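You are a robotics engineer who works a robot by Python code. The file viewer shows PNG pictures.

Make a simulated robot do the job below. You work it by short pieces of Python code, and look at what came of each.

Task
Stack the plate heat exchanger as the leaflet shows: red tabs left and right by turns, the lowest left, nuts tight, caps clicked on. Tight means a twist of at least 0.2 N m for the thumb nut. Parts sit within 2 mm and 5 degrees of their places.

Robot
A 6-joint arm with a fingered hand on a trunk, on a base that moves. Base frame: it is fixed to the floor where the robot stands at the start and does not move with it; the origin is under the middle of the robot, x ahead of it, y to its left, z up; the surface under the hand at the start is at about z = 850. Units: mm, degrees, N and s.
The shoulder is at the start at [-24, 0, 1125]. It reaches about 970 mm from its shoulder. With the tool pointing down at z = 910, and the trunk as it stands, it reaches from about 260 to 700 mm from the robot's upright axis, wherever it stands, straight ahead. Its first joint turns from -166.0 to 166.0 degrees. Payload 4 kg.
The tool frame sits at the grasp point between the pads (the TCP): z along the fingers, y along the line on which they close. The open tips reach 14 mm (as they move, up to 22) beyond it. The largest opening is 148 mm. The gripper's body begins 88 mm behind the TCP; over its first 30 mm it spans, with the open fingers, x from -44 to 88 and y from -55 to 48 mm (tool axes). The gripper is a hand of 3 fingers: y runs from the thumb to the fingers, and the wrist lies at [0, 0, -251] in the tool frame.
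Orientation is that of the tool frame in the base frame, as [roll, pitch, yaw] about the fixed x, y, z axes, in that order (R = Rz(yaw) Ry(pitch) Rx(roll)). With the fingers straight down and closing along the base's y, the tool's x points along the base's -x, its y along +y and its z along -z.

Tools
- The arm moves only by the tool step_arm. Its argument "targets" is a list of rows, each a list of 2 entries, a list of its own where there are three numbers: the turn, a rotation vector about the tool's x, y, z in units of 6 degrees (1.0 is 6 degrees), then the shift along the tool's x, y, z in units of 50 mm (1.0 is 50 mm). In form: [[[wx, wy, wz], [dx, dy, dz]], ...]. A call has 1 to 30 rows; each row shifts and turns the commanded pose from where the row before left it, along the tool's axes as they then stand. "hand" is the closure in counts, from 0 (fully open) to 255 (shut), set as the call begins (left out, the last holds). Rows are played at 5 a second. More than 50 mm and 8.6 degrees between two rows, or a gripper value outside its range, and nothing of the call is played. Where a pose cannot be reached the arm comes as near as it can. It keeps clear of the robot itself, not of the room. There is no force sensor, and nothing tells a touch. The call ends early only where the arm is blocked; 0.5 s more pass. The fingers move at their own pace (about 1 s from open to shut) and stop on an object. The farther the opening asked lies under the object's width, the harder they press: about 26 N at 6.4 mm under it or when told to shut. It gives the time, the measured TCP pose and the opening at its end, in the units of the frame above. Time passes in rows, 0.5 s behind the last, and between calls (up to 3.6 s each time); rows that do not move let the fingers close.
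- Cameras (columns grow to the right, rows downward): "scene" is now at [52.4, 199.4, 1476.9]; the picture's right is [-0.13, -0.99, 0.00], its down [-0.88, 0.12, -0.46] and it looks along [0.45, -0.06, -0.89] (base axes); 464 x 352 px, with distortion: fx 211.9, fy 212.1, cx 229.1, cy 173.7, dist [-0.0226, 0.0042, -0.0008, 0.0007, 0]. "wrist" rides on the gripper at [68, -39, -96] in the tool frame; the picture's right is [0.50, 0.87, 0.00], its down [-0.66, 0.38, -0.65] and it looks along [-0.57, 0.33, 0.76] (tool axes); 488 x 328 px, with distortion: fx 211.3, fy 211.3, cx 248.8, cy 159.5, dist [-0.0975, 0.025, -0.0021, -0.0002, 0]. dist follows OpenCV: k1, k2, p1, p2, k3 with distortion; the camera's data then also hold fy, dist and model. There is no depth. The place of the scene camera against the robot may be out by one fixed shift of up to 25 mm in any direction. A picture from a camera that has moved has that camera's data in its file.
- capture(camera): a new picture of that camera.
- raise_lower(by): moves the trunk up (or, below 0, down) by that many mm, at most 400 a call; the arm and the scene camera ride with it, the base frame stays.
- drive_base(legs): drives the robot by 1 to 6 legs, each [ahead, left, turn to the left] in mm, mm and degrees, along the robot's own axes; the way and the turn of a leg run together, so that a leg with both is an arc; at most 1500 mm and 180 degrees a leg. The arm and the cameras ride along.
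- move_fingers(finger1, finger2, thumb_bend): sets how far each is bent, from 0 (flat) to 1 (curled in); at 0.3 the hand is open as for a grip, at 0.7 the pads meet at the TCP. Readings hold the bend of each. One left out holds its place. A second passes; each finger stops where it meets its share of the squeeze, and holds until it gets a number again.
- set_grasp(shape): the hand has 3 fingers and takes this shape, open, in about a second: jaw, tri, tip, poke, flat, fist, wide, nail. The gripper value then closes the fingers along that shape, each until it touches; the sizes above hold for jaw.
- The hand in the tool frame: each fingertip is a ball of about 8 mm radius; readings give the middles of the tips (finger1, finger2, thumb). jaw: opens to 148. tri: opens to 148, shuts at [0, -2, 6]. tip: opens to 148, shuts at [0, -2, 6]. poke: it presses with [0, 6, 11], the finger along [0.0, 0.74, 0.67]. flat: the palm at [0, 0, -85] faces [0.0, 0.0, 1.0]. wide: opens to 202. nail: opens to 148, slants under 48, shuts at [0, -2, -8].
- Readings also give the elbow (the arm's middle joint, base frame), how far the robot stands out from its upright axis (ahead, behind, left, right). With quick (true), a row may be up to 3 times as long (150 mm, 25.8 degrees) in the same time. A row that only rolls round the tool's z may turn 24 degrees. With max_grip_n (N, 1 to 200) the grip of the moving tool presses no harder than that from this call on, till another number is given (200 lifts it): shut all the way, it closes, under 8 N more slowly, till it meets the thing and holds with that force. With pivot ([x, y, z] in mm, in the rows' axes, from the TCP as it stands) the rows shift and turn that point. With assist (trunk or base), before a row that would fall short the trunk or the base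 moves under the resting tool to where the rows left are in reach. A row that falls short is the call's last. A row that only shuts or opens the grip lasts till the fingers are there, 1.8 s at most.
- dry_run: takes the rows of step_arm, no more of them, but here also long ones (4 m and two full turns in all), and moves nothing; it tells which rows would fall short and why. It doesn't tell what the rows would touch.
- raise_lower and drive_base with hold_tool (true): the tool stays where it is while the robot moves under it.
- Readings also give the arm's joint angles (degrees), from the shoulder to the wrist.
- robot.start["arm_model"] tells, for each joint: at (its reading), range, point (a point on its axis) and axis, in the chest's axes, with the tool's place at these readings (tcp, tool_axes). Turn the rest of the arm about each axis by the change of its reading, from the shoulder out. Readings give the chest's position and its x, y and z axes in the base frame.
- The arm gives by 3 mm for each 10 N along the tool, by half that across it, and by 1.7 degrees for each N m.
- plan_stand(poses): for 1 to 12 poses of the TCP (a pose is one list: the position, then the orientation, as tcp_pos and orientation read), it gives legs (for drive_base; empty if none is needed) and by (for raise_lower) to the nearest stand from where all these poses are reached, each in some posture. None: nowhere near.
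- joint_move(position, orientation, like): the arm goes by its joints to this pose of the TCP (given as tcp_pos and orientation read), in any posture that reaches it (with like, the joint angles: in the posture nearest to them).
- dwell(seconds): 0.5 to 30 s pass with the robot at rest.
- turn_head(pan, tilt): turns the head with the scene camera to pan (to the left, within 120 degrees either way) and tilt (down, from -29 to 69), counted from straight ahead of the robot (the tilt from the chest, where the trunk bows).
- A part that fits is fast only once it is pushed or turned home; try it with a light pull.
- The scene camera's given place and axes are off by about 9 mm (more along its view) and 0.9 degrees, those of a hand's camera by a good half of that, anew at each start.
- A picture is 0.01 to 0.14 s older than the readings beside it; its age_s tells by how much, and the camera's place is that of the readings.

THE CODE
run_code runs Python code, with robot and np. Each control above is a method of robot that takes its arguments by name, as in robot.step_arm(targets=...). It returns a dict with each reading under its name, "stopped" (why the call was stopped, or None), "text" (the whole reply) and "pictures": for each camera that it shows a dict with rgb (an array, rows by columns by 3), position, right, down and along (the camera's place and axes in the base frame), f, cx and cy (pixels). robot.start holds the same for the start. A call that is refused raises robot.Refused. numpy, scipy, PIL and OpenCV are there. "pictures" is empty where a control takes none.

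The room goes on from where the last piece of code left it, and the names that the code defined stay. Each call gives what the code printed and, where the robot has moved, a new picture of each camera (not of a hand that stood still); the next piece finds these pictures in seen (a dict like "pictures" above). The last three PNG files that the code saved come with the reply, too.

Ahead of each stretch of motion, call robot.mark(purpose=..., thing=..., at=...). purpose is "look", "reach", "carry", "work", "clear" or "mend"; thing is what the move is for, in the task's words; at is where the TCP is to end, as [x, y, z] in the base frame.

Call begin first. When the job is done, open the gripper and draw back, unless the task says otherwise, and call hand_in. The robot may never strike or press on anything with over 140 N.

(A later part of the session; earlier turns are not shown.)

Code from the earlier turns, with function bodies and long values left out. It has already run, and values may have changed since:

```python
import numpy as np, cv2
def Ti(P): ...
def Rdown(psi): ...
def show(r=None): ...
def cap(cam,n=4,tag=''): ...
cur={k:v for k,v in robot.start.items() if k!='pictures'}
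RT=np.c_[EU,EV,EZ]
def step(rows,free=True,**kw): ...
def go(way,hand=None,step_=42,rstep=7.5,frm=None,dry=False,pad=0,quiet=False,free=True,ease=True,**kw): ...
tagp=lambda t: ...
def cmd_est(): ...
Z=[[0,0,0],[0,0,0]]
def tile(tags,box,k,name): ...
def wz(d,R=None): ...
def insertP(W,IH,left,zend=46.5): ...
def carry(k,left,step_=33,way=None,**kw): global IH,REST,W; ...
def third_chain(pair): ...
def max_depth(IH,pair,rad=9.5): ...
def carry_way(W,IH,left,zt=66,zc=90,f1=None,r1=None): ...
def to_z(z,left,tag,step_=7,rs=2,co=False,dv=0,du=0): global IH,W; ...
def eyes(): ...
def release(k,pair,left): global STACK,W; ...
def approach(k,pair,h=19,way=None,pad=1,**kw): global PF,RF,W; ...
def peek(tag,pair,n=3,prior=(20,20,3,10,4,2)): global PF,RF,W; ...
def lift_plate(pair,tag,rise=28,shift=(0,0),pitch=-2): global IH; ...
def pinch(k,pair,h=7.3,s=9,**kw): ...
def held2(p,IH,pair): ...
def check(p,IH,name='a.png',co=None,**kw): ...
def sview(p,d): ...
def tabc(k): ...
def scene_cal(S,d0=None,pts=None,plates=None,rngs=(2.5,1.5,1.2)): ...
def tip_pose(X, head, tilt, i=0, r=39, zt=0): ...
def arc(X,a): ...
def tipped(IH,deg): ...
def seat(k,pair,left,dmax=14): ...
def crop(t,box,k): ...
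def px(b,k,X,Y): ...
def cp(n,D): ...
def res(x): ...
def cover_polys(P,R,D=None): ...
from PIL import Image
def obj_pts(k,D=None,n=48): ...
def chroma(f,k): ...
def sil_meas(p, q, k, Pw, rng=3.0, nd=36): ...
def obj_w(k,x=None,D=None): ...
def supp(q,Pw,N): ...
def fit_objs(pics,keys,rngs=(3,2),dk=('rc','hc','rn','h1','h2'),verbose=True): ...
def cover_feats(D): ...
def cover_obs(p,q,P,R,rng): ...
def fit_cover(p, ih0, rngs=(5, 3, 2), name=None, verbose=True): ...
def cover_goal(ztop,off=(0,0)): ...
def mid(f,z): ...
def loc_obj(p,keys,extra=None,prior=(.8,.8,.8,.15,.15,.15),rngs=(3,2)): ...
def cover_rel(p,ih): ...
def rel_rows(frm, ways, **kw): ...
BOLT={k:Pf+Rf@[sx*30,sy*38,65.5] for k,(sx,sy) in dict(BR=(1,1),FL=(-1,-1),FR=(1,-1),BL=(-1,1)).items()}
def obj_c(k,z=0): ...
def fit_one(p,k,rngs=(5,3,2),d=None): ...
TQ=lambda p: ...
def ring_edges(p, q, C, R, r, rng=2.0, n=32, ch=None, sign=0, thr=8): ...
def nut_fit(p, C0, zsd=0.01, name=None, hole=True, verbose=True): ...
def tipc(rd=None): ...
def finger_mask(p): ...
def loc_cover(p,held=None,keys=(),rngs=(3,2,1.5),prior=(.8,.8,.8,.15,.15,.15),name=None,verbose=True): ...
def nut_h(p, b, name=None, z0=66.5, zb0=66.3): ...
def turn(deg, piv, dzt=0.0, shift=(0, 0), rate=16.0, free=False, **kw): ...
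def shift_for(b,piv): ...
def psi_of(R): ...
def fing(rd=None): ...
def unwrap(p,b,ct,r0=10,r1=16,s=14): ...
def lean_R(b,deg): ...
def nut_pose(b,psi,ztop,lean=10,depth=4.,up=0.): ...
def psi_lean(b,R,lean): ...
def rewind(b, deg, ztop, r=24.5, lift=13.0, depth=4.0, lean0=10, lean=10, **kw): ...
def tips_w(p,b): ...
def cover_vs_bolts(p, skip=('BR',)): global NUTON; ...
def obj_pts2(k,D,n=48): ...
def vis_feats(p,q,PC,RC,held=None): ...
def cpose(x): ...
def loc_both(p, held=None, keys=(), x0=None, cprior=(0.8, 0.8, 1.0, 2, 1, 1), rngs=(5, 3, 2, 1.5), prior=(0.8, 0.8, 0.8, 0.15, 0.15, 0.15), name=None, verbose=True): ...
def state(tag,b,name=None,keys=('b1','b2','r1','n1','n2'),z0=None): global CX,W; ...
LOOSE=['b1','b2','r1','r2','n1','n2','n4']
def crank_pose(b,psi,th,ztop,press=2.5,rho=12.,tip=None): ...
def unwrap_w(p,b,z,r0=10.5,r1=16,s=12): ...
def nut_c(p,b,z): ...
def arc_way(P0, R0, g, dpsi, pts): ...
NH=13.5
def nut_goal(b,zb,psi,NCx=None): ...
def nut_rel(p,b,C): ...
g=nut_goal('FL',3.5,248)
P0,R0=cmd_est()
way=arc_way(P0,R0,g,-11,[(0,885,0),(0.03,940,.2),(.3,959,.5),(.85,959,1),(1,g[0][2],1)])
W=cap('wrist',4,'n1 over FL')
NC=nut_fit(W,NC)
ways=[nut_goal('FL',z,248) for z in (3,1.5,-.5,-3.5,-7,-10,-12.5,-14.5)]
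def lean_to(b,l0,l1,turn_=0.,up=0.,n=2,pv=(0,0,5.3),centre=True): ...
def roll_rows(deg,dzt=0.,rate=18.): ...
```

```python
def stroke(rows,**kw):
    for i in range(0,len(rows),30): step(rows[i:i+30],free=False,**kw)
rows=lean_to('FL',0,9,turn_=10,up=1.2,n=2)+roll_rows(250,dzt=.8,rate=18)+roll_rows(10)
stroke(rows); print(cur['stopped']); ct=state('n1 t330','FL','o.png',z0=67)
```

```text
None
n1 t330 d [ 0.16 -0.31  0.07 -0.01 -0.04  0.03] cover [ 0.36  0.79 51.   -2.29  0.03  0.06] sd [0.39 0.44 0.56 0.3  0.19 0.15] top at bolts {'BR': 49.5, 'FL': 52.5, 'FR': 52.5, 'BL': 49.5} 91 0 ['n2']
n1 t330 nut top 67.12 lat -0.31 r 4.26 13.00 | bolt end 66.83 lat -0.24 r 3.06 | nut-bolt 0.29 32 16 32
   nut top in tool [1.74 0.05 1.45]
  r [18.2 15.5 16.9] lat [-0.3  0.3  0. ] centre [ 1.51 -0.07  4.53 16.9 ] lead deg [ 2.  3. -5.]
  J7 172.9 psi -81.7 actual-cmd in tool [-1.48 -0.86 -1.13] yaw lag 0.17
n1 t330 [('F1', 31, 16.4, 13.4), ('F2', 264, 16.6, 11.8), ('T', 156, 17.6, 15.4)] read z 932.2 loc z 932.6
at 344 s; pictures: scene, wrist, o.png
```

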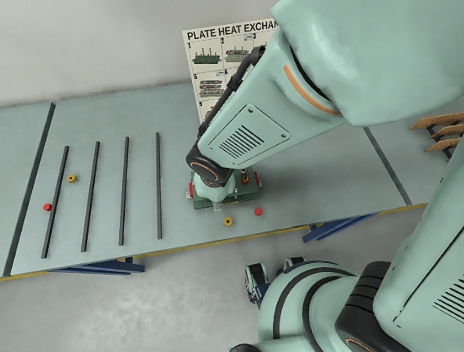

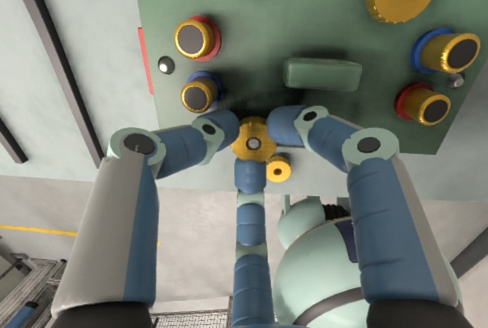

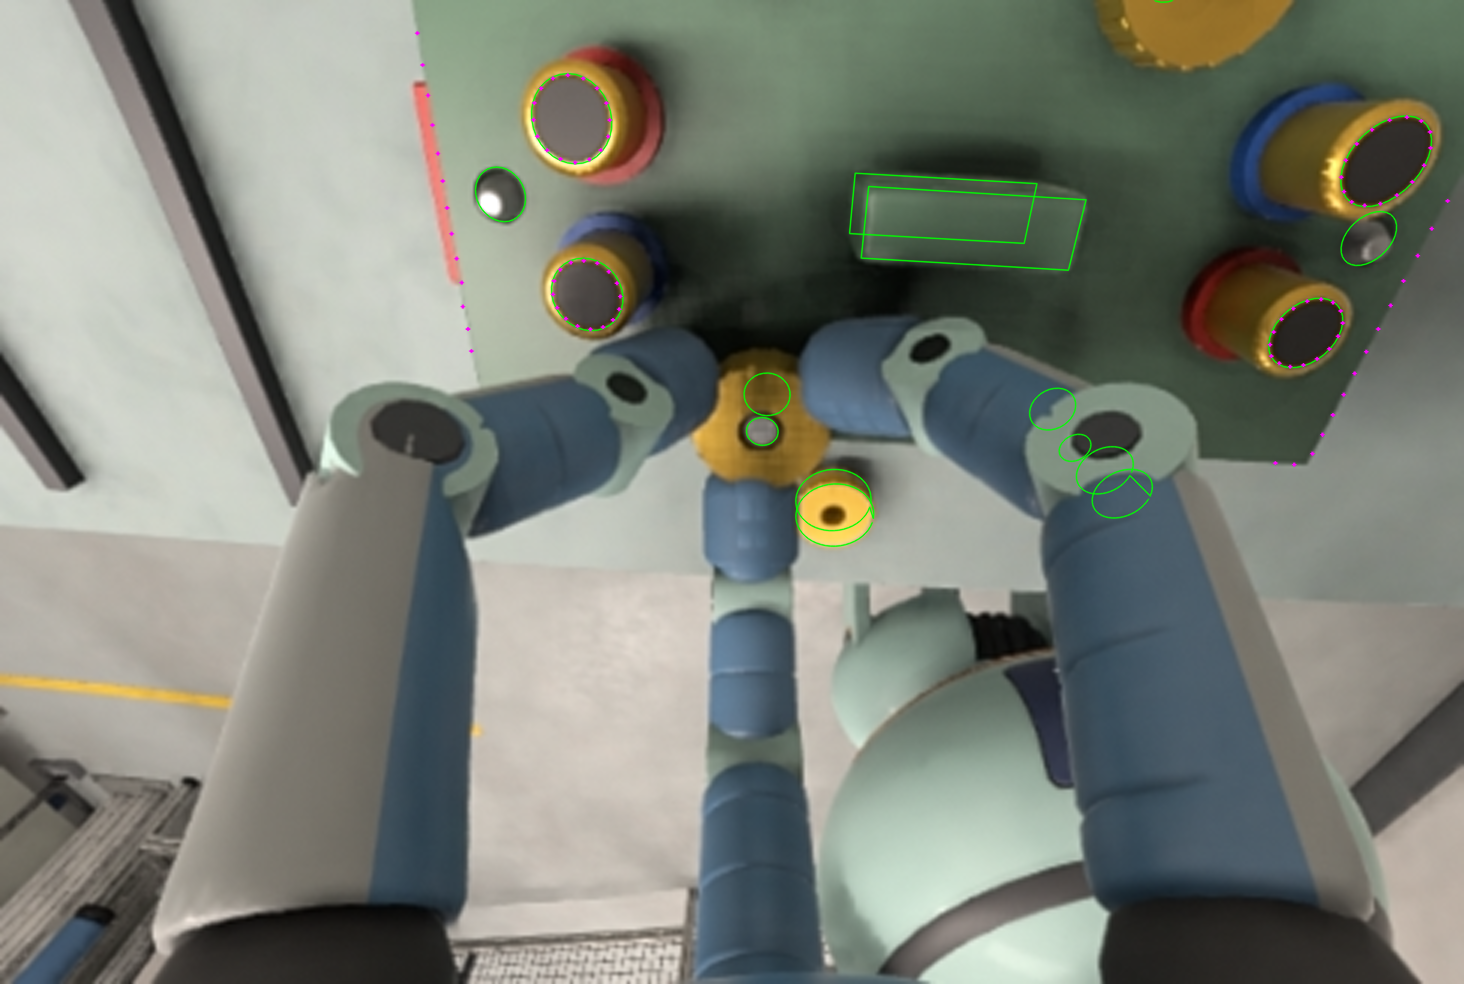

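```python
ZOFF=-1.0; LEANA=9
def regrip(b,deg,ztop,depth=3.3,cap_=18,check=True):
    rewind(b,deg,ztop,depth=depth,lean0=LEANA,lean=LEANA)
    step([Z,Z],free=False,hand=255,max_grip_n=cap_)
CX=W['cov'].copy()
regrip('FL',322,67.0); ct=state('n1 g2','FL',z0=67)
```

```text
n1 g2 d [-0.55 -1.46 -0.39 -0.13 -0.01  0.03] cover [ 0.61  0.8  51.06 -2.35  0.03  0.19] sd [0.26 0.2  0.39 0.27 0.26 0.15] top at bolts {'BR': 49.5, 'FL': 52.6, 'FR': 52.6, 'BL': 49.5} 67 23 ['r1']
n1 g2 nut top 67.22 lat 0.32 r 4.03 12.92 | bolt end 67.08 lat 0.06 r 3.11 | nut-bolt 0.13 32 10 32
   nut top in tool [0.91 0.02 1.27]
  r [17.1 17.1 17.5] lat [0.6 1.3 0.4] centre [-0.02 -0.24  4.83 17.26] lead deg [3. 4. 1.]
  J7 -147.1 psi -120.1 actual-cmd in tool [-0.82 -0.43  0.02] yaw lag -0.04
n1 g2 [('F1', 350, 16.2, 11.9), ('F2', 226, 17.8, 11.7), ('T', 114, 17.5, 16.2)] read z 933.6 loc z 932.7
at 350 s; pictures: scene, wrist
```

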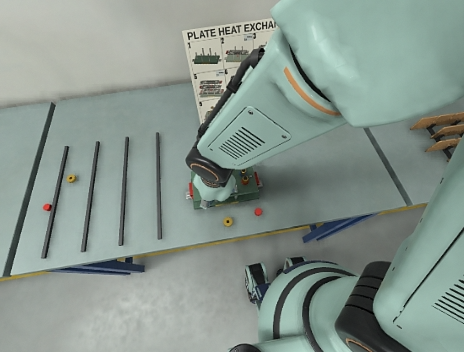

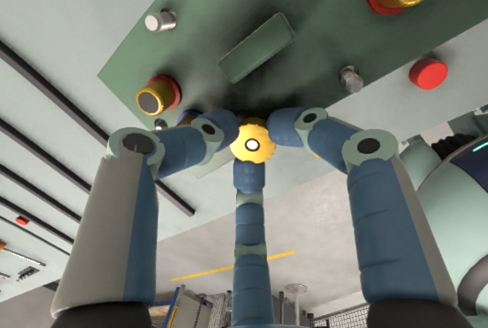

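```python
def run(deg,dz0=.6,dzt=1.1):
    rows=[[[0,0,8/6],[0,0,dz0/50]]]+roll_rows(deg-18,dzt=dzt,rate=19)+roll_rows(10); stroke(rows)
    if cur['stopped']: print('STOPPED',cur['stopped'])
run(315); ct=state('n1 t645','FL',z0=66)
```

```text
n1 t645 d [-0.21 -1.01  0.34  0.02 -0.04 -0.08] cover [ 0.72  1.08 51.16 -1.51  0.13  0.01] sd [0.27 0.22 0.42 0.32 0.18 0.13] top at bolts {'BR': 50.1, 'FL': 52.2, 'FR': 52.1, 'BL': 50.2} 85 7 ['n2']
n1 t645 nut top 65.86 lat -0.07 r 4.24 13.17 | bolt end 66.65 lat 0.07 r 3.01 | nut-bolt -0.79 32 18 30
   nut top in tool [1.51 0.17 1.74]
  r [19.3 15.2 17.5] lat [-1.  -0.1  0.4] centre [ 2.36 -0.23  4.87 17.38] lead deg [ 1.  3. -6.]
  J7 168.9 psi -74.7 actual-cmd in tool [-1.21 -0.61 -0.76] yaw lag -0.57
n1 t645 [('F1', 40, 18.0, 11.8), ('F2', 273, 15.9, 10.7), ('T', 160, 18.0, 14.5)] read z 931.0 loc z 931.6
at 354 s; pictures: scene, wrist
```

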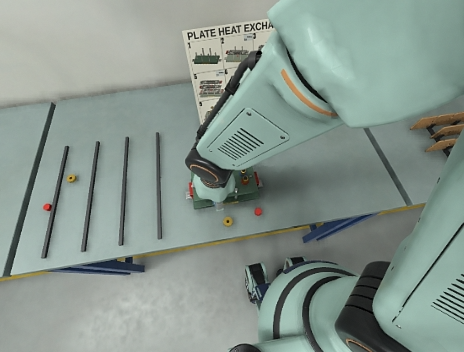

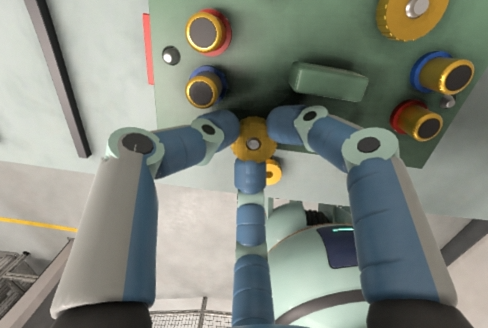

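```python
ZOFF=-.7; CX=W['cov'].copy()
regrip('FL',315,65.9,depth=3.6); ct=state('n1 g3','FL',z0=66)
run(315,dz0=.3); ct=state('n1 t960','FL',z0=65.5)
```

```text
n1 g3 d [-0.14 -1.15 -0.42 -0.03  0.02 -0.01] cover [ 0.83  0.75 50.44 -0.92  0.1   0.16] sd [0.26 0.2  0.37 0.28 0.27 0.16] top at bolts {'BR': 49.8, 'FL': 51.1, 'FR': 51.0, 'BL': 49.9} 68 16 ['r1']
n1 g3 nut top 66.05 lat 0.43 r 3.96 12.96 | bolt end 66.74 lat 0.24 r 3.09 | nut-bolt -0.69 32 11 32
   nut top in tool [ 0.51 -0.05  0.45]
  r [17.8 17.3 16.8] lat [ 0.1  1.1 -0.4] centre [ 0.28  0.52  4.6  17.34] lead deg [-1.  6. -2.]
  J7 -145.3 psi -120.1 actual-cmd in tool [-0.39 -0.24  0.9 ] yaw lag -0.12
n1 g3 [('F1', 352, 17.3, 9.6), ('F2', 227, 17.5, 10.7), ('T', 115, 16.8, 14.1)] read z 931.1 loc z 930.7
n1 t960 d [ 0.02 -0.81  0.2  -0.03 -0.03  0.02] cover [ 0.68  1.22 50.48 -0.74  0.29 -0.  ] sd [0.29 0.23 0.44 0.32 0.19 0.13] top at bolts {'BR': 49.8, 'FL': 51.1, 'FR': 50.8, 'BL': 50.1} 84 8 ['n2']
n1 t960 nut top 64.34 lat -0.01 r 4.33 13.22 | bolt end 66.16 lat 0.07 r 2.97 | nut-bolt -1.82 32 16 30
   nut top in tool [1.1  0.25 2.02]
  r [18.5 17.5 16.8] lat [-0.3  0.9 -0.4] centre [ 0.54  0.83  5.03 17.66] lead deg [-2.  6. -3.]
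  J7 169.0 psi -74.7 actual-cmd in tool [-0.81 -0.58 -0.33] yaw lag -0.32
n1 t960 [('F1', 39, 17.6, 10.5), ('F2', 271, 17.9, 8.8), ('T', 162, 17.3, 13.1)] read z 929.7 loc z 930.4
at 364 s; pictures: scene, wrist
```

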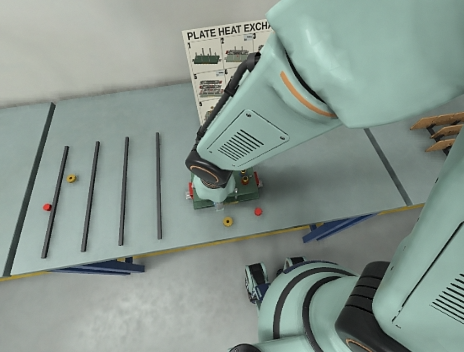

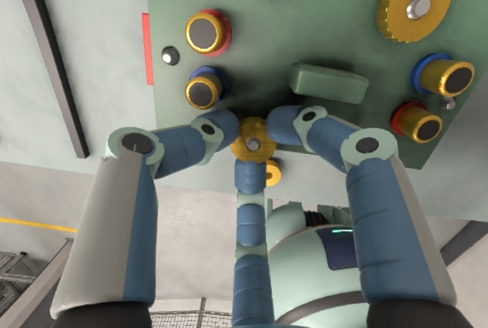

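```python
ZOFF=-.3; CX=W['cov'].copy()
regrip('FL',315,64.8,depth=3.6)
run(180,dz0=.2,dzt=.6); ct=state('n1 t1140','FL',z0=65)
```

```text
n1 t1140 d [-0.73 -0.16  0.45  0.05  0.04 -0.  ] cover [ 0.54  0.35 50.3  -0.64 -0.06  0.1 ] sd [0.35 0.32 0.37 0.28 0.34 0.29] top at bolts {'BR': 49.9, 'FL': 50.7, 'FR': 50.8, 'BL': 49.8} 69 11 ['r1', 'n2']
n1 t1140 nut top 64.13 lat 0.30 r 4.37 13.17 | bolt end 66.57 lat 0.32 r 2.95 | nut-bolt -2.44 30 11 32
   nut top in tool [1.32 0.63 0.72]
  r [15.8 13.4 13.9] lat [-0.8 -0.1  0.3] centre [ 1.35  0.48  3.9  14.41] lead deg [-2.  4. -4.]
  J7 34.5 psi 59.9 actual-cmd in tool [-1.1   0.09  1.12] yaw lag -0.28
n1 t1140 [('F1', 173, 14.9, 11.4), ('F2', 50, 14.4, 11.5), ('T', 296, 13.7, 8.3)] read z 929.4 loc z 928.9
at 371 s; pictures: scene, wrist
```

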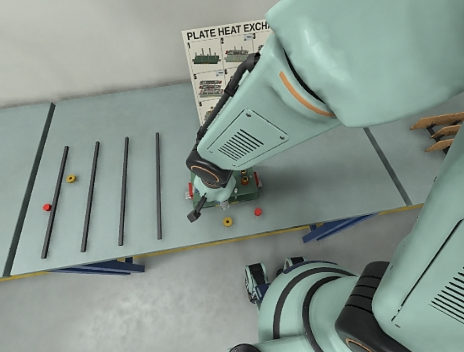

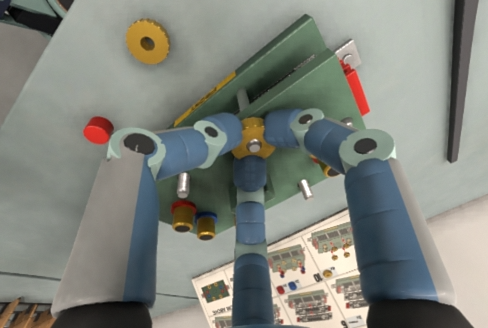

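```python
tile(['n1 t960','n1 t1140'],(195,90,315,200),6,'t.png'); print(cur['bend'],cur['gripper_width'],cur['fingertips'])
W2=cap('wrist',2,'n1 t1140b'); print(W2['rd']['fingertips'])
```

```text
[0.67, 0.68, 0.65] 21.4 [[14.1, 7.2, 4.0], [-11.6, 6.8, 3.8], [0.3, -13.9, 3.9]]
[[14.1, 7.2, 4.0], [-11.6, 6.8, 3.8], [0.3, -13.9, 3.9]]
at 371 s; pictures: t.png
```

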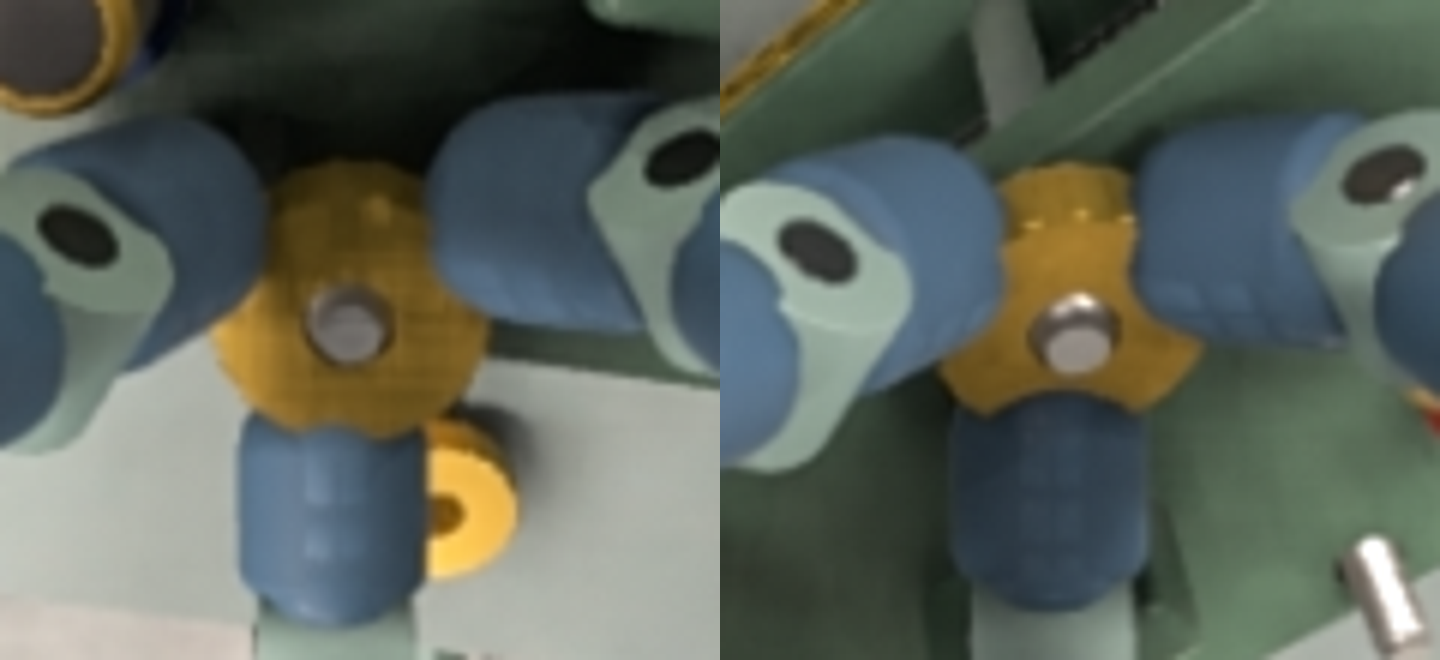

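```python
stroke([[[0,0,1.5],[0,0,-.8/50]]]+roll_rows(72,dzt=0,rate=15)); ct=state('n1 t1221','FL',z0=64.5)
tile(['n1 t1140','n1 t1221'],(195,90,315,200),6,'t.png'); print(cur['bend'])
```

```text
n1 t1221 d [ 0.1  -0.75 -0.04 -0.01 -0.03 -0.03] cover [ 0.36  1.11 49.97 -0.69  0.07  0.08] sd [0.27 0.24 0.34 0.18 0.17 0.13] top at bolts {'BR': 49.5, 'FL': 50.5, 'FR': 50.4, 'BL': 49.5} 99 19 ['b1']
n1 t1221 nut top 63.62 lat 0.36 r 4.45 13.12 | bolt end 66.37 lat 0.38 r 2.96 | nut-bolt -2.75 32 12 31
   nut top in tool [2.33 0.36 1.62]
  r [16.1 12.  13.9] lat [-3.2 -1.8  0.3] centre [ 2.41  0.05  4.27 14.1 ] lead deg [-8. -2. -9.]
  J7 115.5 psi -21.2 actual-cmd in tool [-1.66 -0.06  1.52] yaw lag -0.20
n1 t1221 [('F1', 100, 14.8, 11.1), ('F2', 335, 13.5, 10.0), ('T', 217, 14.0, 10.2)] read z 929.5 loc z 929.1
[0.66, 0.69, 0.65]
at 373 s; pictures: scene, wrist, t.png
```

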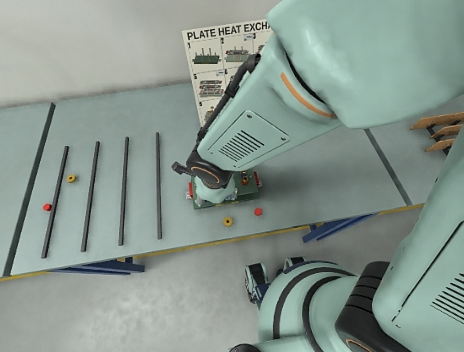

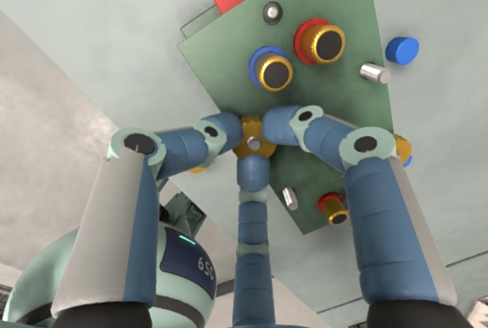

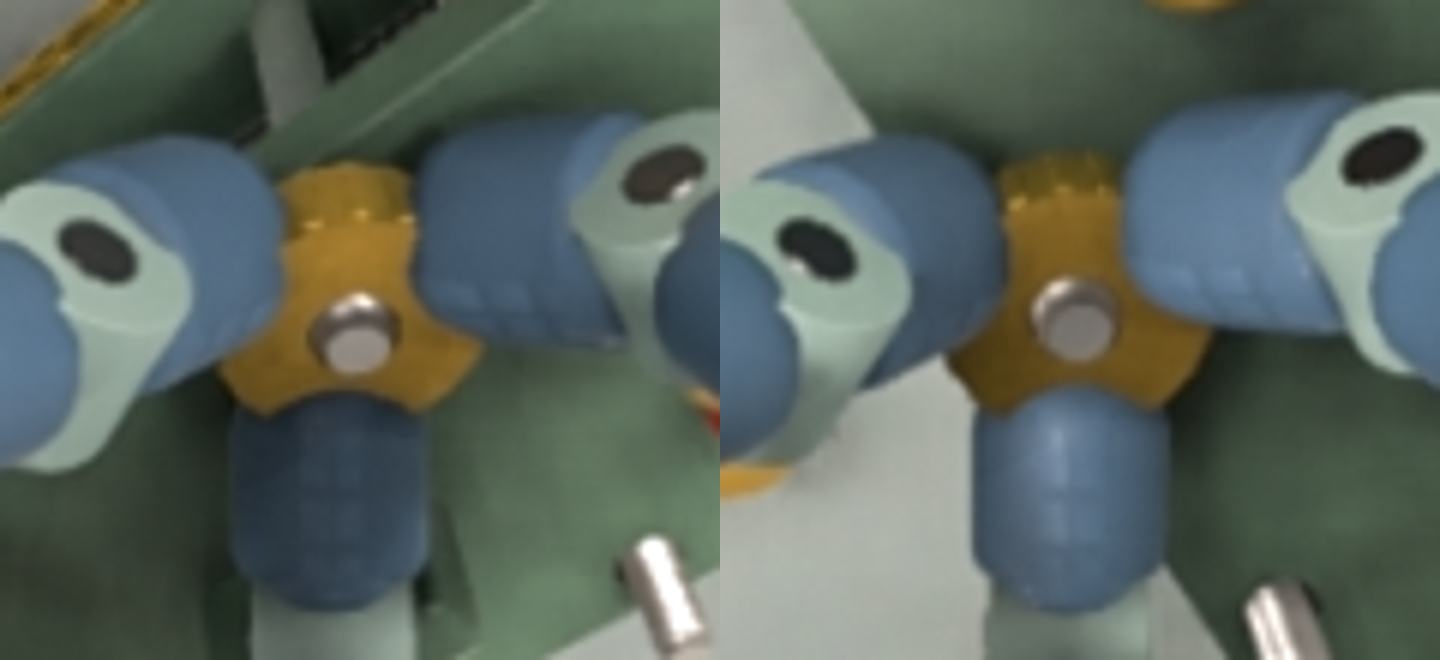

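```python
stroke(roll_rows(27,rate=10)); ct=state('n1 t1248','FL',z0=64.5)
tile(['n1 t1221','n1 t1248'],(195,90,315,200),6,'t.png'); print(cur['bend'])
Image.fromarray(np.vstack([unwrap_w(tagp(t),'FL',z) for t,z in [('n1 t1140',64),('n1 t1221',63.7),('n1 t1248',63.6)]])).save('u.png')
```

```text
n1 t1248 d [ 0.46 -0.5  -0.22 -0.03 -0.07 -0.06] cover [ 0.42  0.93 50.02 -0.3   0.05  0.01] sd [0.19 0.15 0.29 0.2  0.14 0.09] top at bolts {'BR': 49.8, 'FL': 50.2, 'FR': 50.2, 'BL': 49.8} 91 22 ['b2', 'r1', 'n2']
n1 t1248 nut top 63.56 lat -0.01 r 4.40 13.11 | bolt end 66.16 lat 0.11 r 2.97 | nut-bolt -2.60 32 9 30
   nut top in tool [1.48 0.24 2.08]
  r [15.5 14.1 13.9] lat [-1.2  0.4  0.3] centre [ 0.8   0.62  3.63 14.53] lead deg [-5.  5. -2.]
  J7 142.4 psi -47.9 actual-cmd in tool [-1.08 -0.41  1.08] yaw lag -0.21
n1 t1248 [('F1', 67, 14.1, 13.2), ('F2', 299, 14.9, 9.3), ('T', 188, 14.2, 11.7)] read z 929.1 loc z 929.6
[0.67, 0.68, 0.65]
at 374 s; pictures: scene, wrist, t.png, u.png
```

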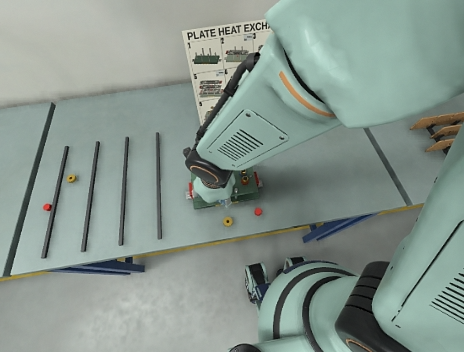

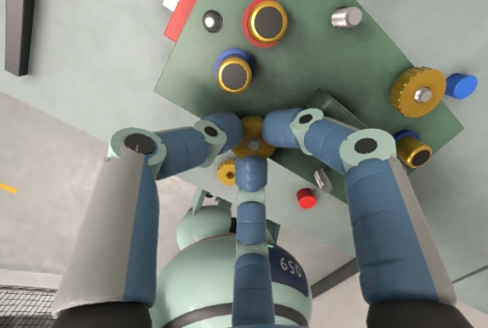

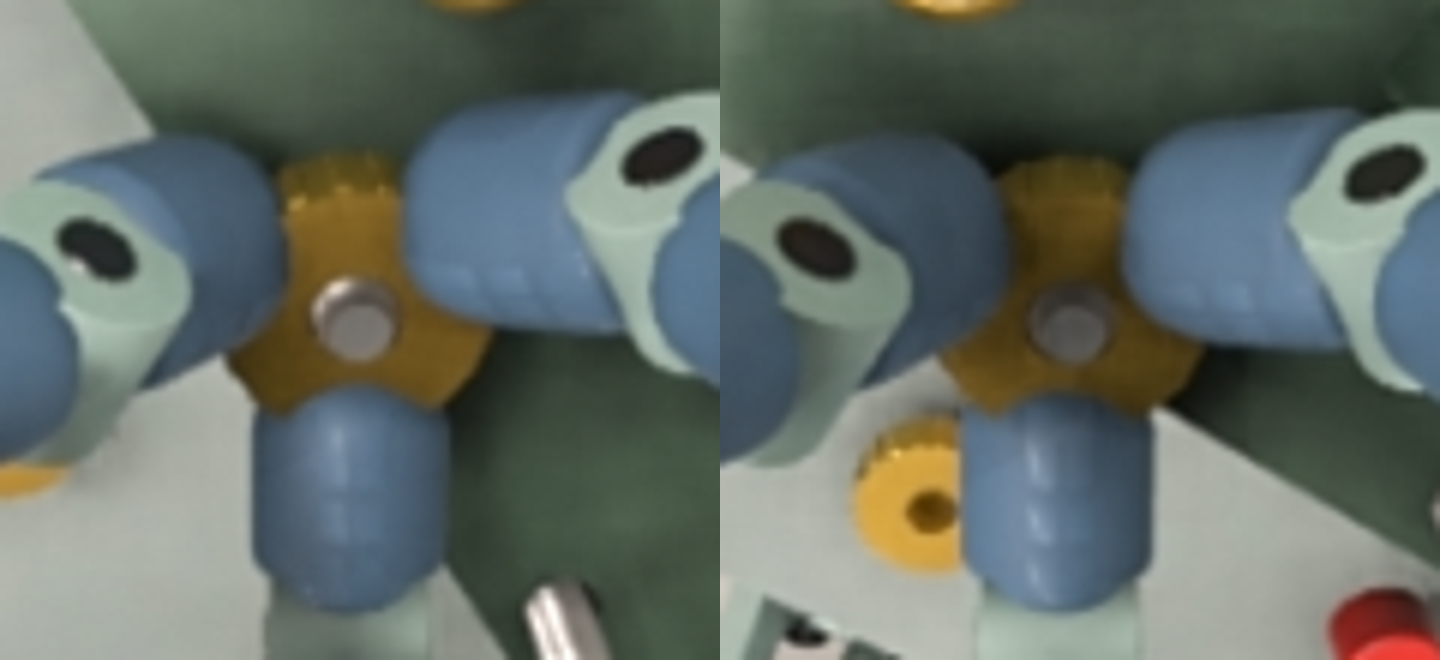

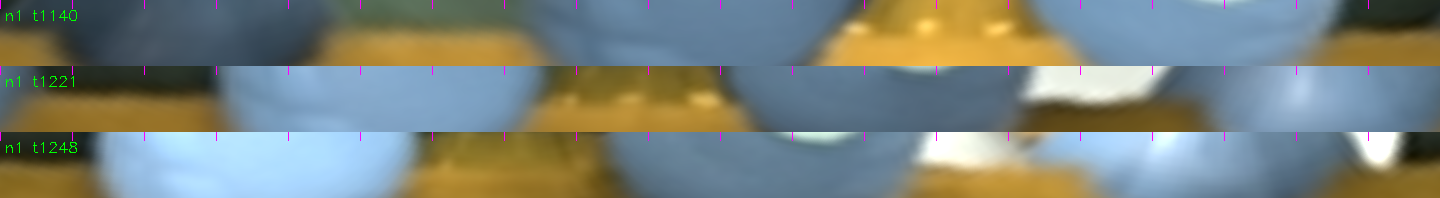

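```python
stroke(roll_rows(26,rate=10)); ct=state('n1 t1274','FL',z0=64.5); print(cur['bend'])
tile(['n1 t960','n1 t1274'],(195,90,315,200),6,'t.png')
```

```text
n1 t1274 d [ 0.82 -0.25  0.74  0.02 -0.06 -0.03] cover [ 0.82  0.95 49.84 -0.14  0.16 -0.11] sd [0.27 0.22 0.41 0.33 0.18 0.13] top at bolts {'BR': 49.7, 'FL': 50.0, 'FR': 49.8, 'BL': 49.8} 85 10 ['n2']
n1 t1274 nut top 63.70 lat 0.15 r 4.37 12.99 | bolt end 66.40 lat 0.30 r 3.00 | nut-bolt -2.70 32 10 30
   nut top in tool [1.77 0.03 2.  ]
  r [14.9 13.1 14.7] lat [-1.6 -1.8  0. ] centre [ 1.02 -0.46  4.17 14.27] lead deg [-3. -7. -4.]
  J7 167.5 psi -73.7 actual-cmd in tool [-1.38 -0.22  1.02] yaw lag -0.01
n1 t1274 [('F1', 42, 13.6, 12.2), ('F2', 282, 14.1, 8.6), ('T', 164, 14.9, 12.3)] read z 929.2 loc z 929.7
[0.67, 0.68, 0.65]
at 375 s; pictures: scene, wrist, t.png
```

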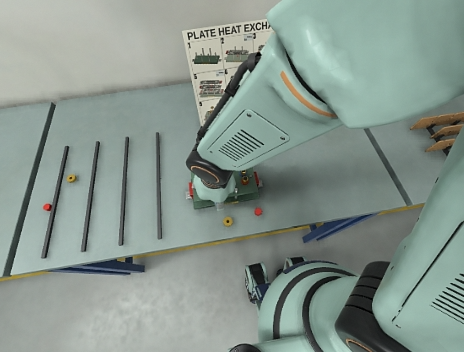

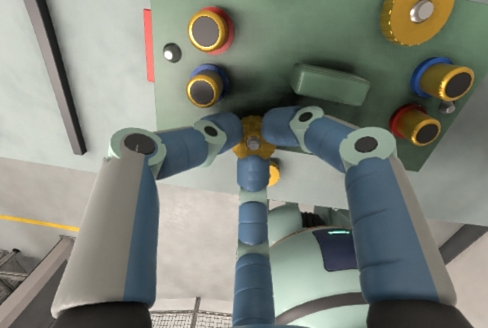

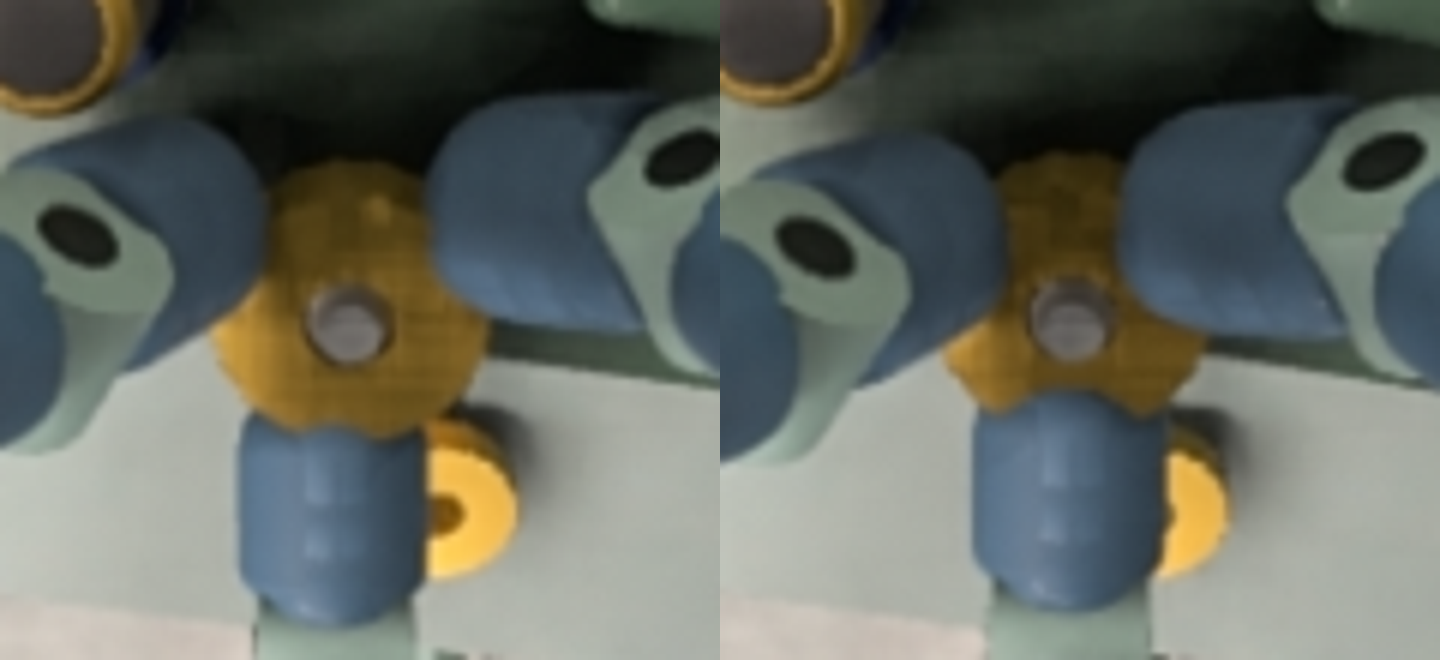

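```python
ZOFF=.4; CX=W['cov'].copy()
regrip('FL',314,63.7,depth=3.2); ct=state('n1 g5','FL',z0=64.5)
stroke(roll_rows(45,rate=10)); ct=state('n1 g5 t45','FL',z0=64.5); print(cur['bend'])
tile(['n1 g5','n1 g5 t45'],(195,90,315,200),6,'t.png')
Image.fromarray(np.vstack([unwrap_w(tagp(t),'FL',z) for t,z in [('n1 t1274',63.6),('n1 g5',63.6),('n1 g5 t45',63.6)]])).save('u.png')
```

```text
n1 g5 d [-0.44 -1.31 -0.03 -0.06 -0.04  0.02] cover [ 0.47  0.79 50.07 -0.33  0.01  0.14] sd [0.23 0.18 0.34 0.27 0.25 0.14] top at bolts {'BR': 49.9, 'FL': 50.3, 'FR': 50.3, 'BL': 49.9} 69 20 ['r1']
n1 g5 nut top 64.55 lat -0.06 r 4.39 13.11 | bolt end 66.89 lat 0.01 r 2.98 | nut-bolt -2.34 32 19 32
   nut top in tool [ 2.09 -0.15  1.44]
  r [19.2 16.1 18. ] lat [-1.2 -0.2 -0.5] centre [ 1.81 -0.35  5.1  17.8 ] lead deg [ 0.  1. -7.]
  J7 -145.2 psi -120.1 actual-cmd in tool [-2.13 -0.48  0.77] yaw lag 0.04
n1 g5 [('F1', 354, 17.1, 9.5), ('F2', 228, 17.6, 8.6), ('T', 121, 18.4, 13.3)] read z 929.9 loc z 930.1
n1 g5 t45 d [-0.04 -0.42  0.36 -0.09  0.11  0.03] cover [ 0.76  1.   50.18 -0.45  0.03 -0.09] sd [0.34 0.18 0.47 0.43 0.51 0.23] top at bolts {'BR': 49.9, 'FL': 50.5, 'FR': 50.5, 'BL': 49.9} 39 22 ['n2']
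n1 g5 t45 nut top 63.81 lat -0.29 r 4.43 13.17 | bolt end 63.68 lat 0.07 r 3.77 | nut-bolt 0.13 29 14 24
   nut top in tool [0.62 0.3  1.38]
  r [16.4 14.9 14.9] lat [-4.7 -4.6  0.8] centre [ 1.15  0.87  4.07 15.78] lead deg [-18. -12.  -1.]
  J7 -100.2 psi -165.4 actual-cmd in tool [-1.07 -0.87  1.59] yaw lag 0.21
n1 g5 t45 [('F1', 326, 15.8, 9.0), ('F2', 200, 15.7, 10.5), ('T', 68, 15.7, 11.9)] read z 928.7 loc z 929.5
[0.67, 0.67, 0.65]
at 382 s; pictures: scene, wrist, t.png, u.png
```

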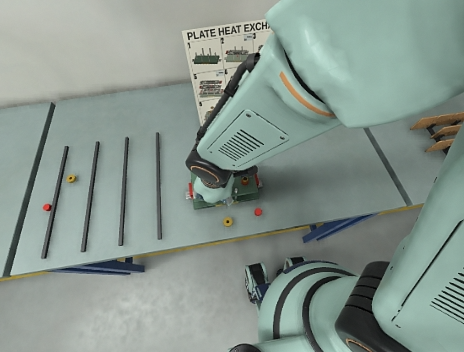

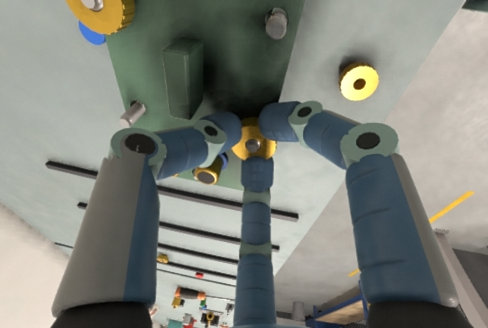

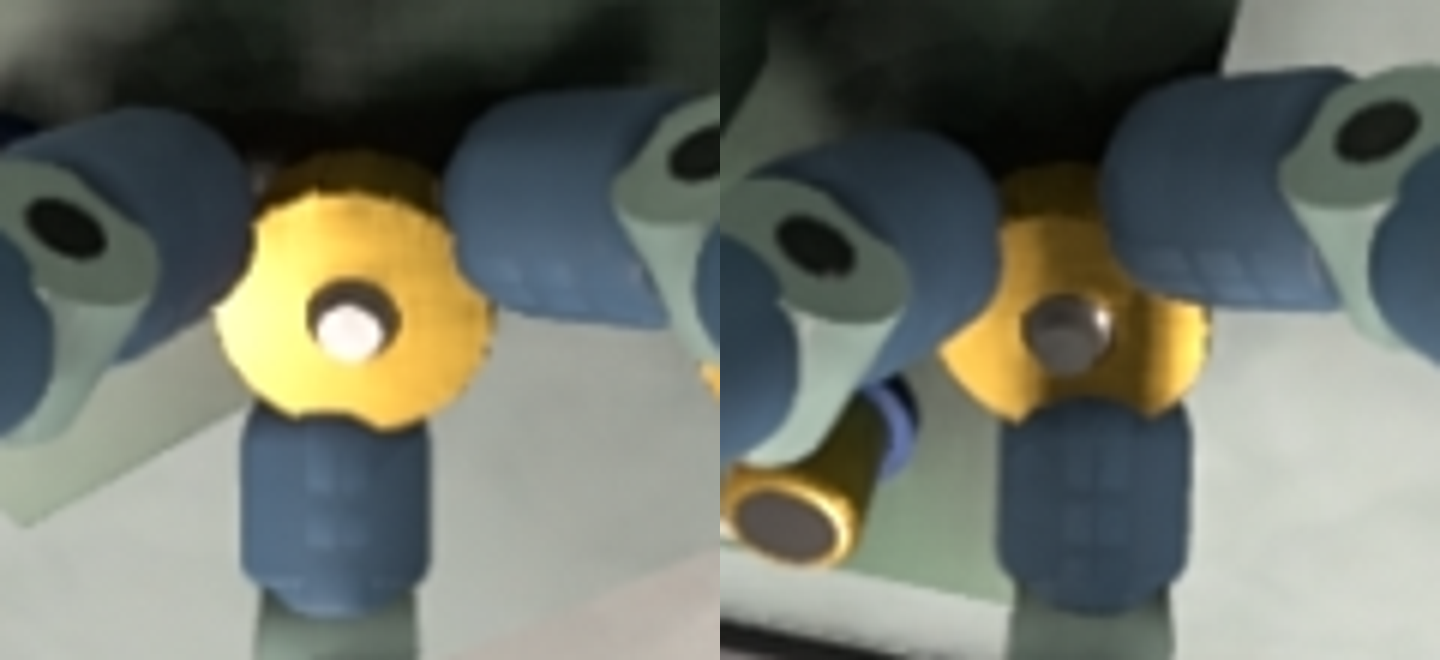

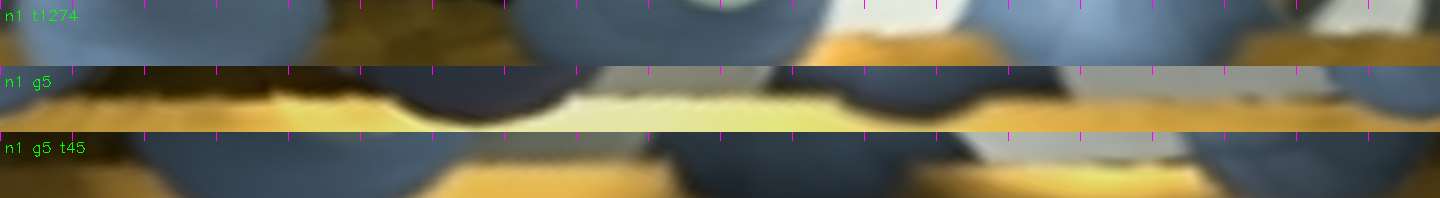

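```python
stroke(roll_rows(27,dzt=-.6,rate=9)); ct=state('n1 g5 t72','FL',z0=66.5); print(cur['bend'])
tile(['n1 g5 t45','n1 g5 t72'],(195,90,315,200),6,'t.png')
Image.fromarray(np.vstack([unwrap_w(tagp(t),'FL',z) for t,z in [('n1 g5',63.6),('n1 g5 t45',63.6),('n1 g5 t72',63.6)]])).save('u.png')
```

```text
n1 g5 t72 d [ 0.17 -0.51 -0.25  0.    0.    0.03] cover [ 0.8   1.16 49.92 -0.18  0.18  0.03] sd [0.21 0.32 0.35 0.27 0.27 0.27] top at bolts {'BR': 49.7, 'FL': 50.1, 'FR': 49.9, 'BL': 49.9} 56 23 []
n1 g5 t72 nut top 63.73 lat -0.42 r 4.41 13.21 | bolt end 66.57 lat -0.46 r 3.01 | nut-bolt -2.84 27 5 32
   nut top in tool [ 2.04 -1.05  1.78]
  r [ 4.  14.  15.5] lat [15.3 -0.3  0.2] centre [ 2.88  0.6   2.7  16.32] lead deg [86.  6. -9.]
  J7 -73.1 psi 167.7 actual-cmd in tool [-2.63  0.56  1.87] yaw lag 0.25
n1 g5 t72 [('F1', 201, 17.2, 17.6), ('F2', 159, 16.6, 11.4), ('T', 50, 15.2, 10.8)] read z 929.9 loc z 929.9
[0.74, 0.68, 0.65]
at 383 s; pictures: scene, wrist, t.png, u.png
```

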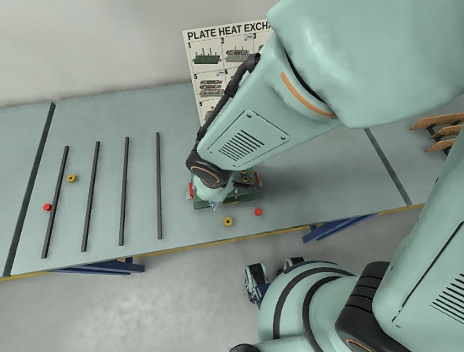

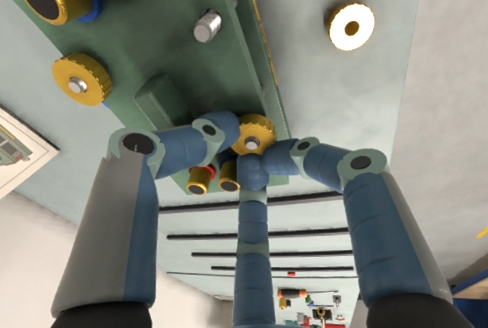

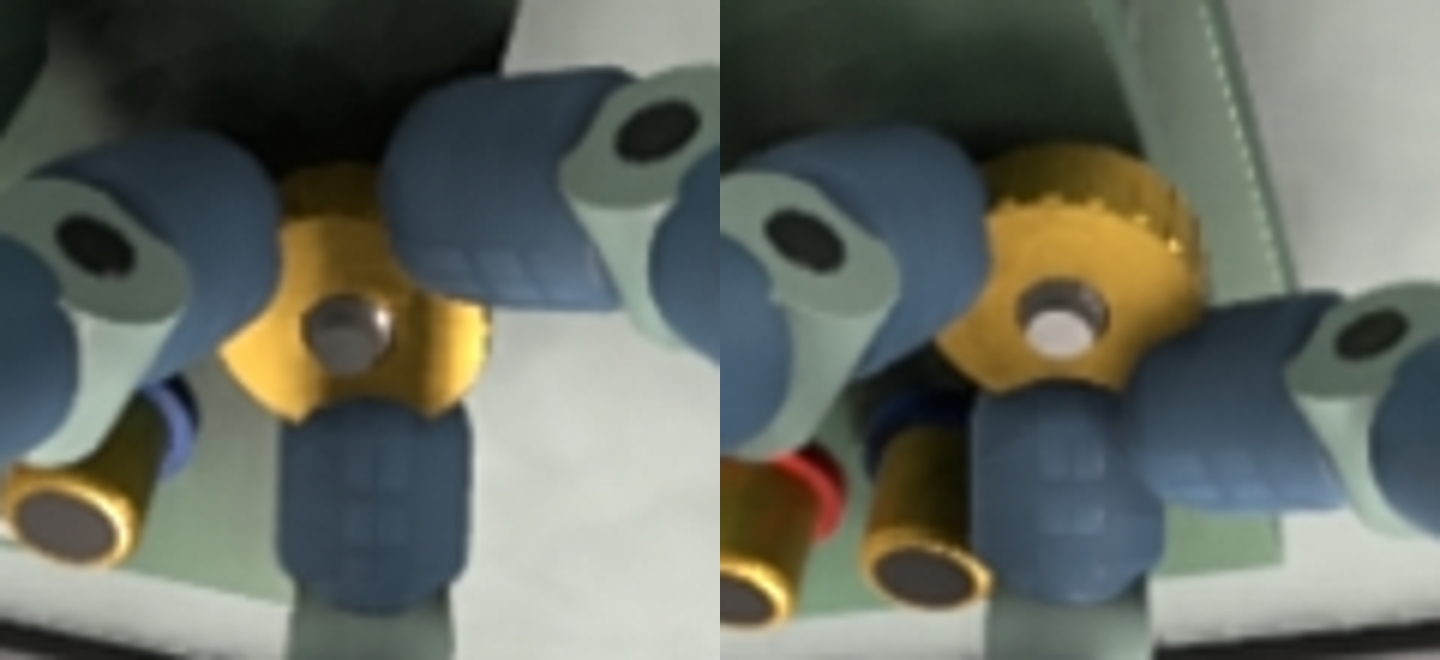

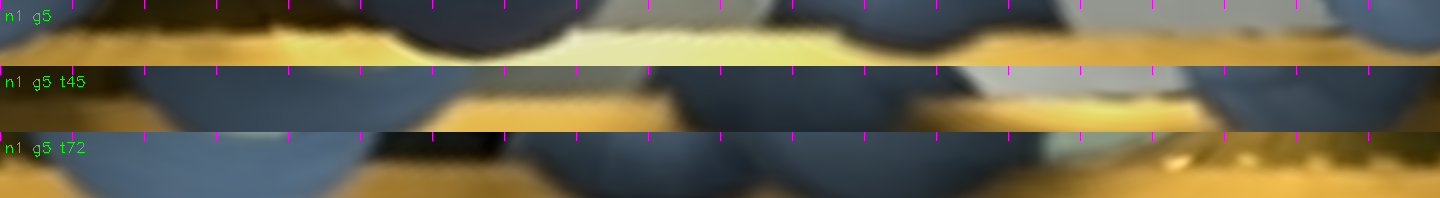

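```python
PCV,RCV=cpose(np.array([.6,1.,49.9,0,0,0])); CX=np.array([.6,1.,49.9,-.2,0,0]); ZOFF=1.0
rewind('FL',68,63.6,depth=2.6,lean0=9,lean=4); LEANA=4
ct=state('n1 re6','FL',z0=66.5)
```

```text
n1 re6 d [-0.91 -0.69  1.29 -0.09 -0.05  0.06] cover [ 0.57  0.79 49.97 -0.01  0.06  0.02] sd [0.24 0.19 0.33 0.3  0.24 0.15] top at bolts {'BR': 49.9, 'FL': 50.0, 'FR': 49.9, 'BL': 50.0} 62 22 ['r1']
n1 re6 nut top 64.13 lat -0.21 r 4.49 13.15 | bolt end 66.79 lat -0.06 r 2.99 | nut-bolt -2.65 32 30 32
   nut top in tool [-0.48 -0.18  3.63]
  r [23.7 24.5 24.7] lat [ 0.3  0.9 -0.1] centre [-0.48 -0.38  5.97 24.32] lead deg [1. 1. 1.]
  J7 -150.8 psi -124.1 actual-cmd in tool [ 0.35 -0.17  0.05] yaw lag 0.27
n1 re6 [('F1', 349, 23.9, 11.0), ('F2', 227, 24.2, 11.6), ('T', 108, 24.8, 13.2)] read z 930.8 loc z 931.9
at 385 s; pictures: scene, wrist
```

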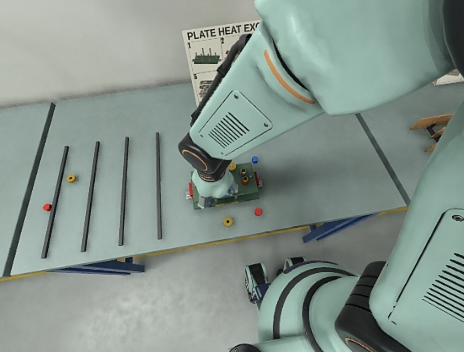

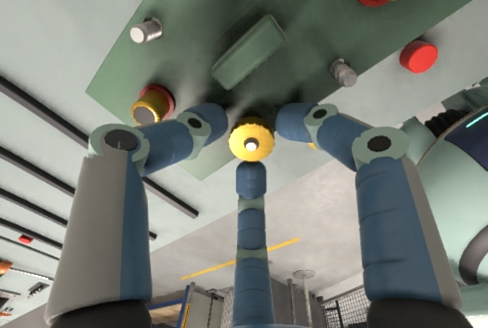

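```python
step([wz(-.8),Z,Z],free=False,hand=255,max_grip_n=18); ct=state('n1 g6','FL',z0=66.5)
stroke(roll_rows(27,rate=9)); ct=state('n1 g6 t27','FL',z0=66.5); print(cur['bend'])
tile(['n1 g6','n1 g6 t27'],(195,90,315,200),6,'t.png')
Image.fromarray(np.vstack([unwrap_w(tagp(t),'FL',z) for t,z in [('n1 g5 t72',63.6),('n1 re6',63.6),('n1 g6',63.6),('n1 g6 t27',63.6)]])).save('u.png')
```

```text
n1 g6 d [-0.13 -1.47  0.8  -0.11 -0.08  0.03] cover [ 0.44  0.81 49.93 -0.06 -0.08  0.03] sd [0.24 0.18 0.32 0.29 0.24 0.15] top at bolts {'BR': 49.9, 'FL': 49.9, 'FR': 50.0, 'BL': 49.8} 67 20 ['r1']
n1 g6 nut top 64.04 lat -0.19 r 4.38 13.15 | bolt end 66.77 lat -0.14 r 3.06 | nut-bolt -2.73 31 20 32
   nut top in tool [-0.04 -0.26  1.67]
  r [18.1 16.6 18.2] lat [ 0.1 -0.6 -0.1] centre [ 0.85 -0.58  5.63 17.65] lead deg [ 3. -2. -3.]
  J7 -150.4 psi -124.1 actual-cmd in tool [-0.08 -0.11  1.31] yaw lag 0.04
n1 g6 [('F1', 349, 17.9, 9.2), ('F2', 230, 16.6, 9.3), ('T', 109, 18.3, 12.1)] read z 929.4 loc z 929.9
n1 g6 t27 d [ 0.24  0.06  0.17 -0.04  0.    0.05] cover [ 0.43  0.77 49.79 -0.25  0.08 -0.03] sd [0.32 0.2  0.34 0.41 0.3  0.18] top at bolts {'BR': 49.6, 'FL': 50.0, 'FR': 49.9, 'BL': 49.7} 42 24 ['n2']
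n1 g6 t27 nut top 64.17 lat -0.11 r 4.36 13.05 | bolt end 66.79 lat 0.00 r 3.13 | nut-bolt -2.62 17 5 26
   nut top in tool [-0.02 -0.31  1.63]
  r [15.9 14.9 16. ] lat [ 1.  -2.8  0. ] centre [ 0.47 -0.29  4.67 15.72] lead deg [  5. -10.  -2.]
  J7 -123.3 psi -151.1 actual-cmd in tool [-0.15  0.04  1.21] yaw lag 0.26
n1 g6 t27 [('F1', 318, 15.8, 10.5), ('F2', 212, 15.3, 11.0), ('T', 82, 15.9, 12.0)] read z 930.1 loc z 930.0
[0.66, 0.67, 0.65]
at 388 s; pictures: scene, wrist, t.png, u.png
```

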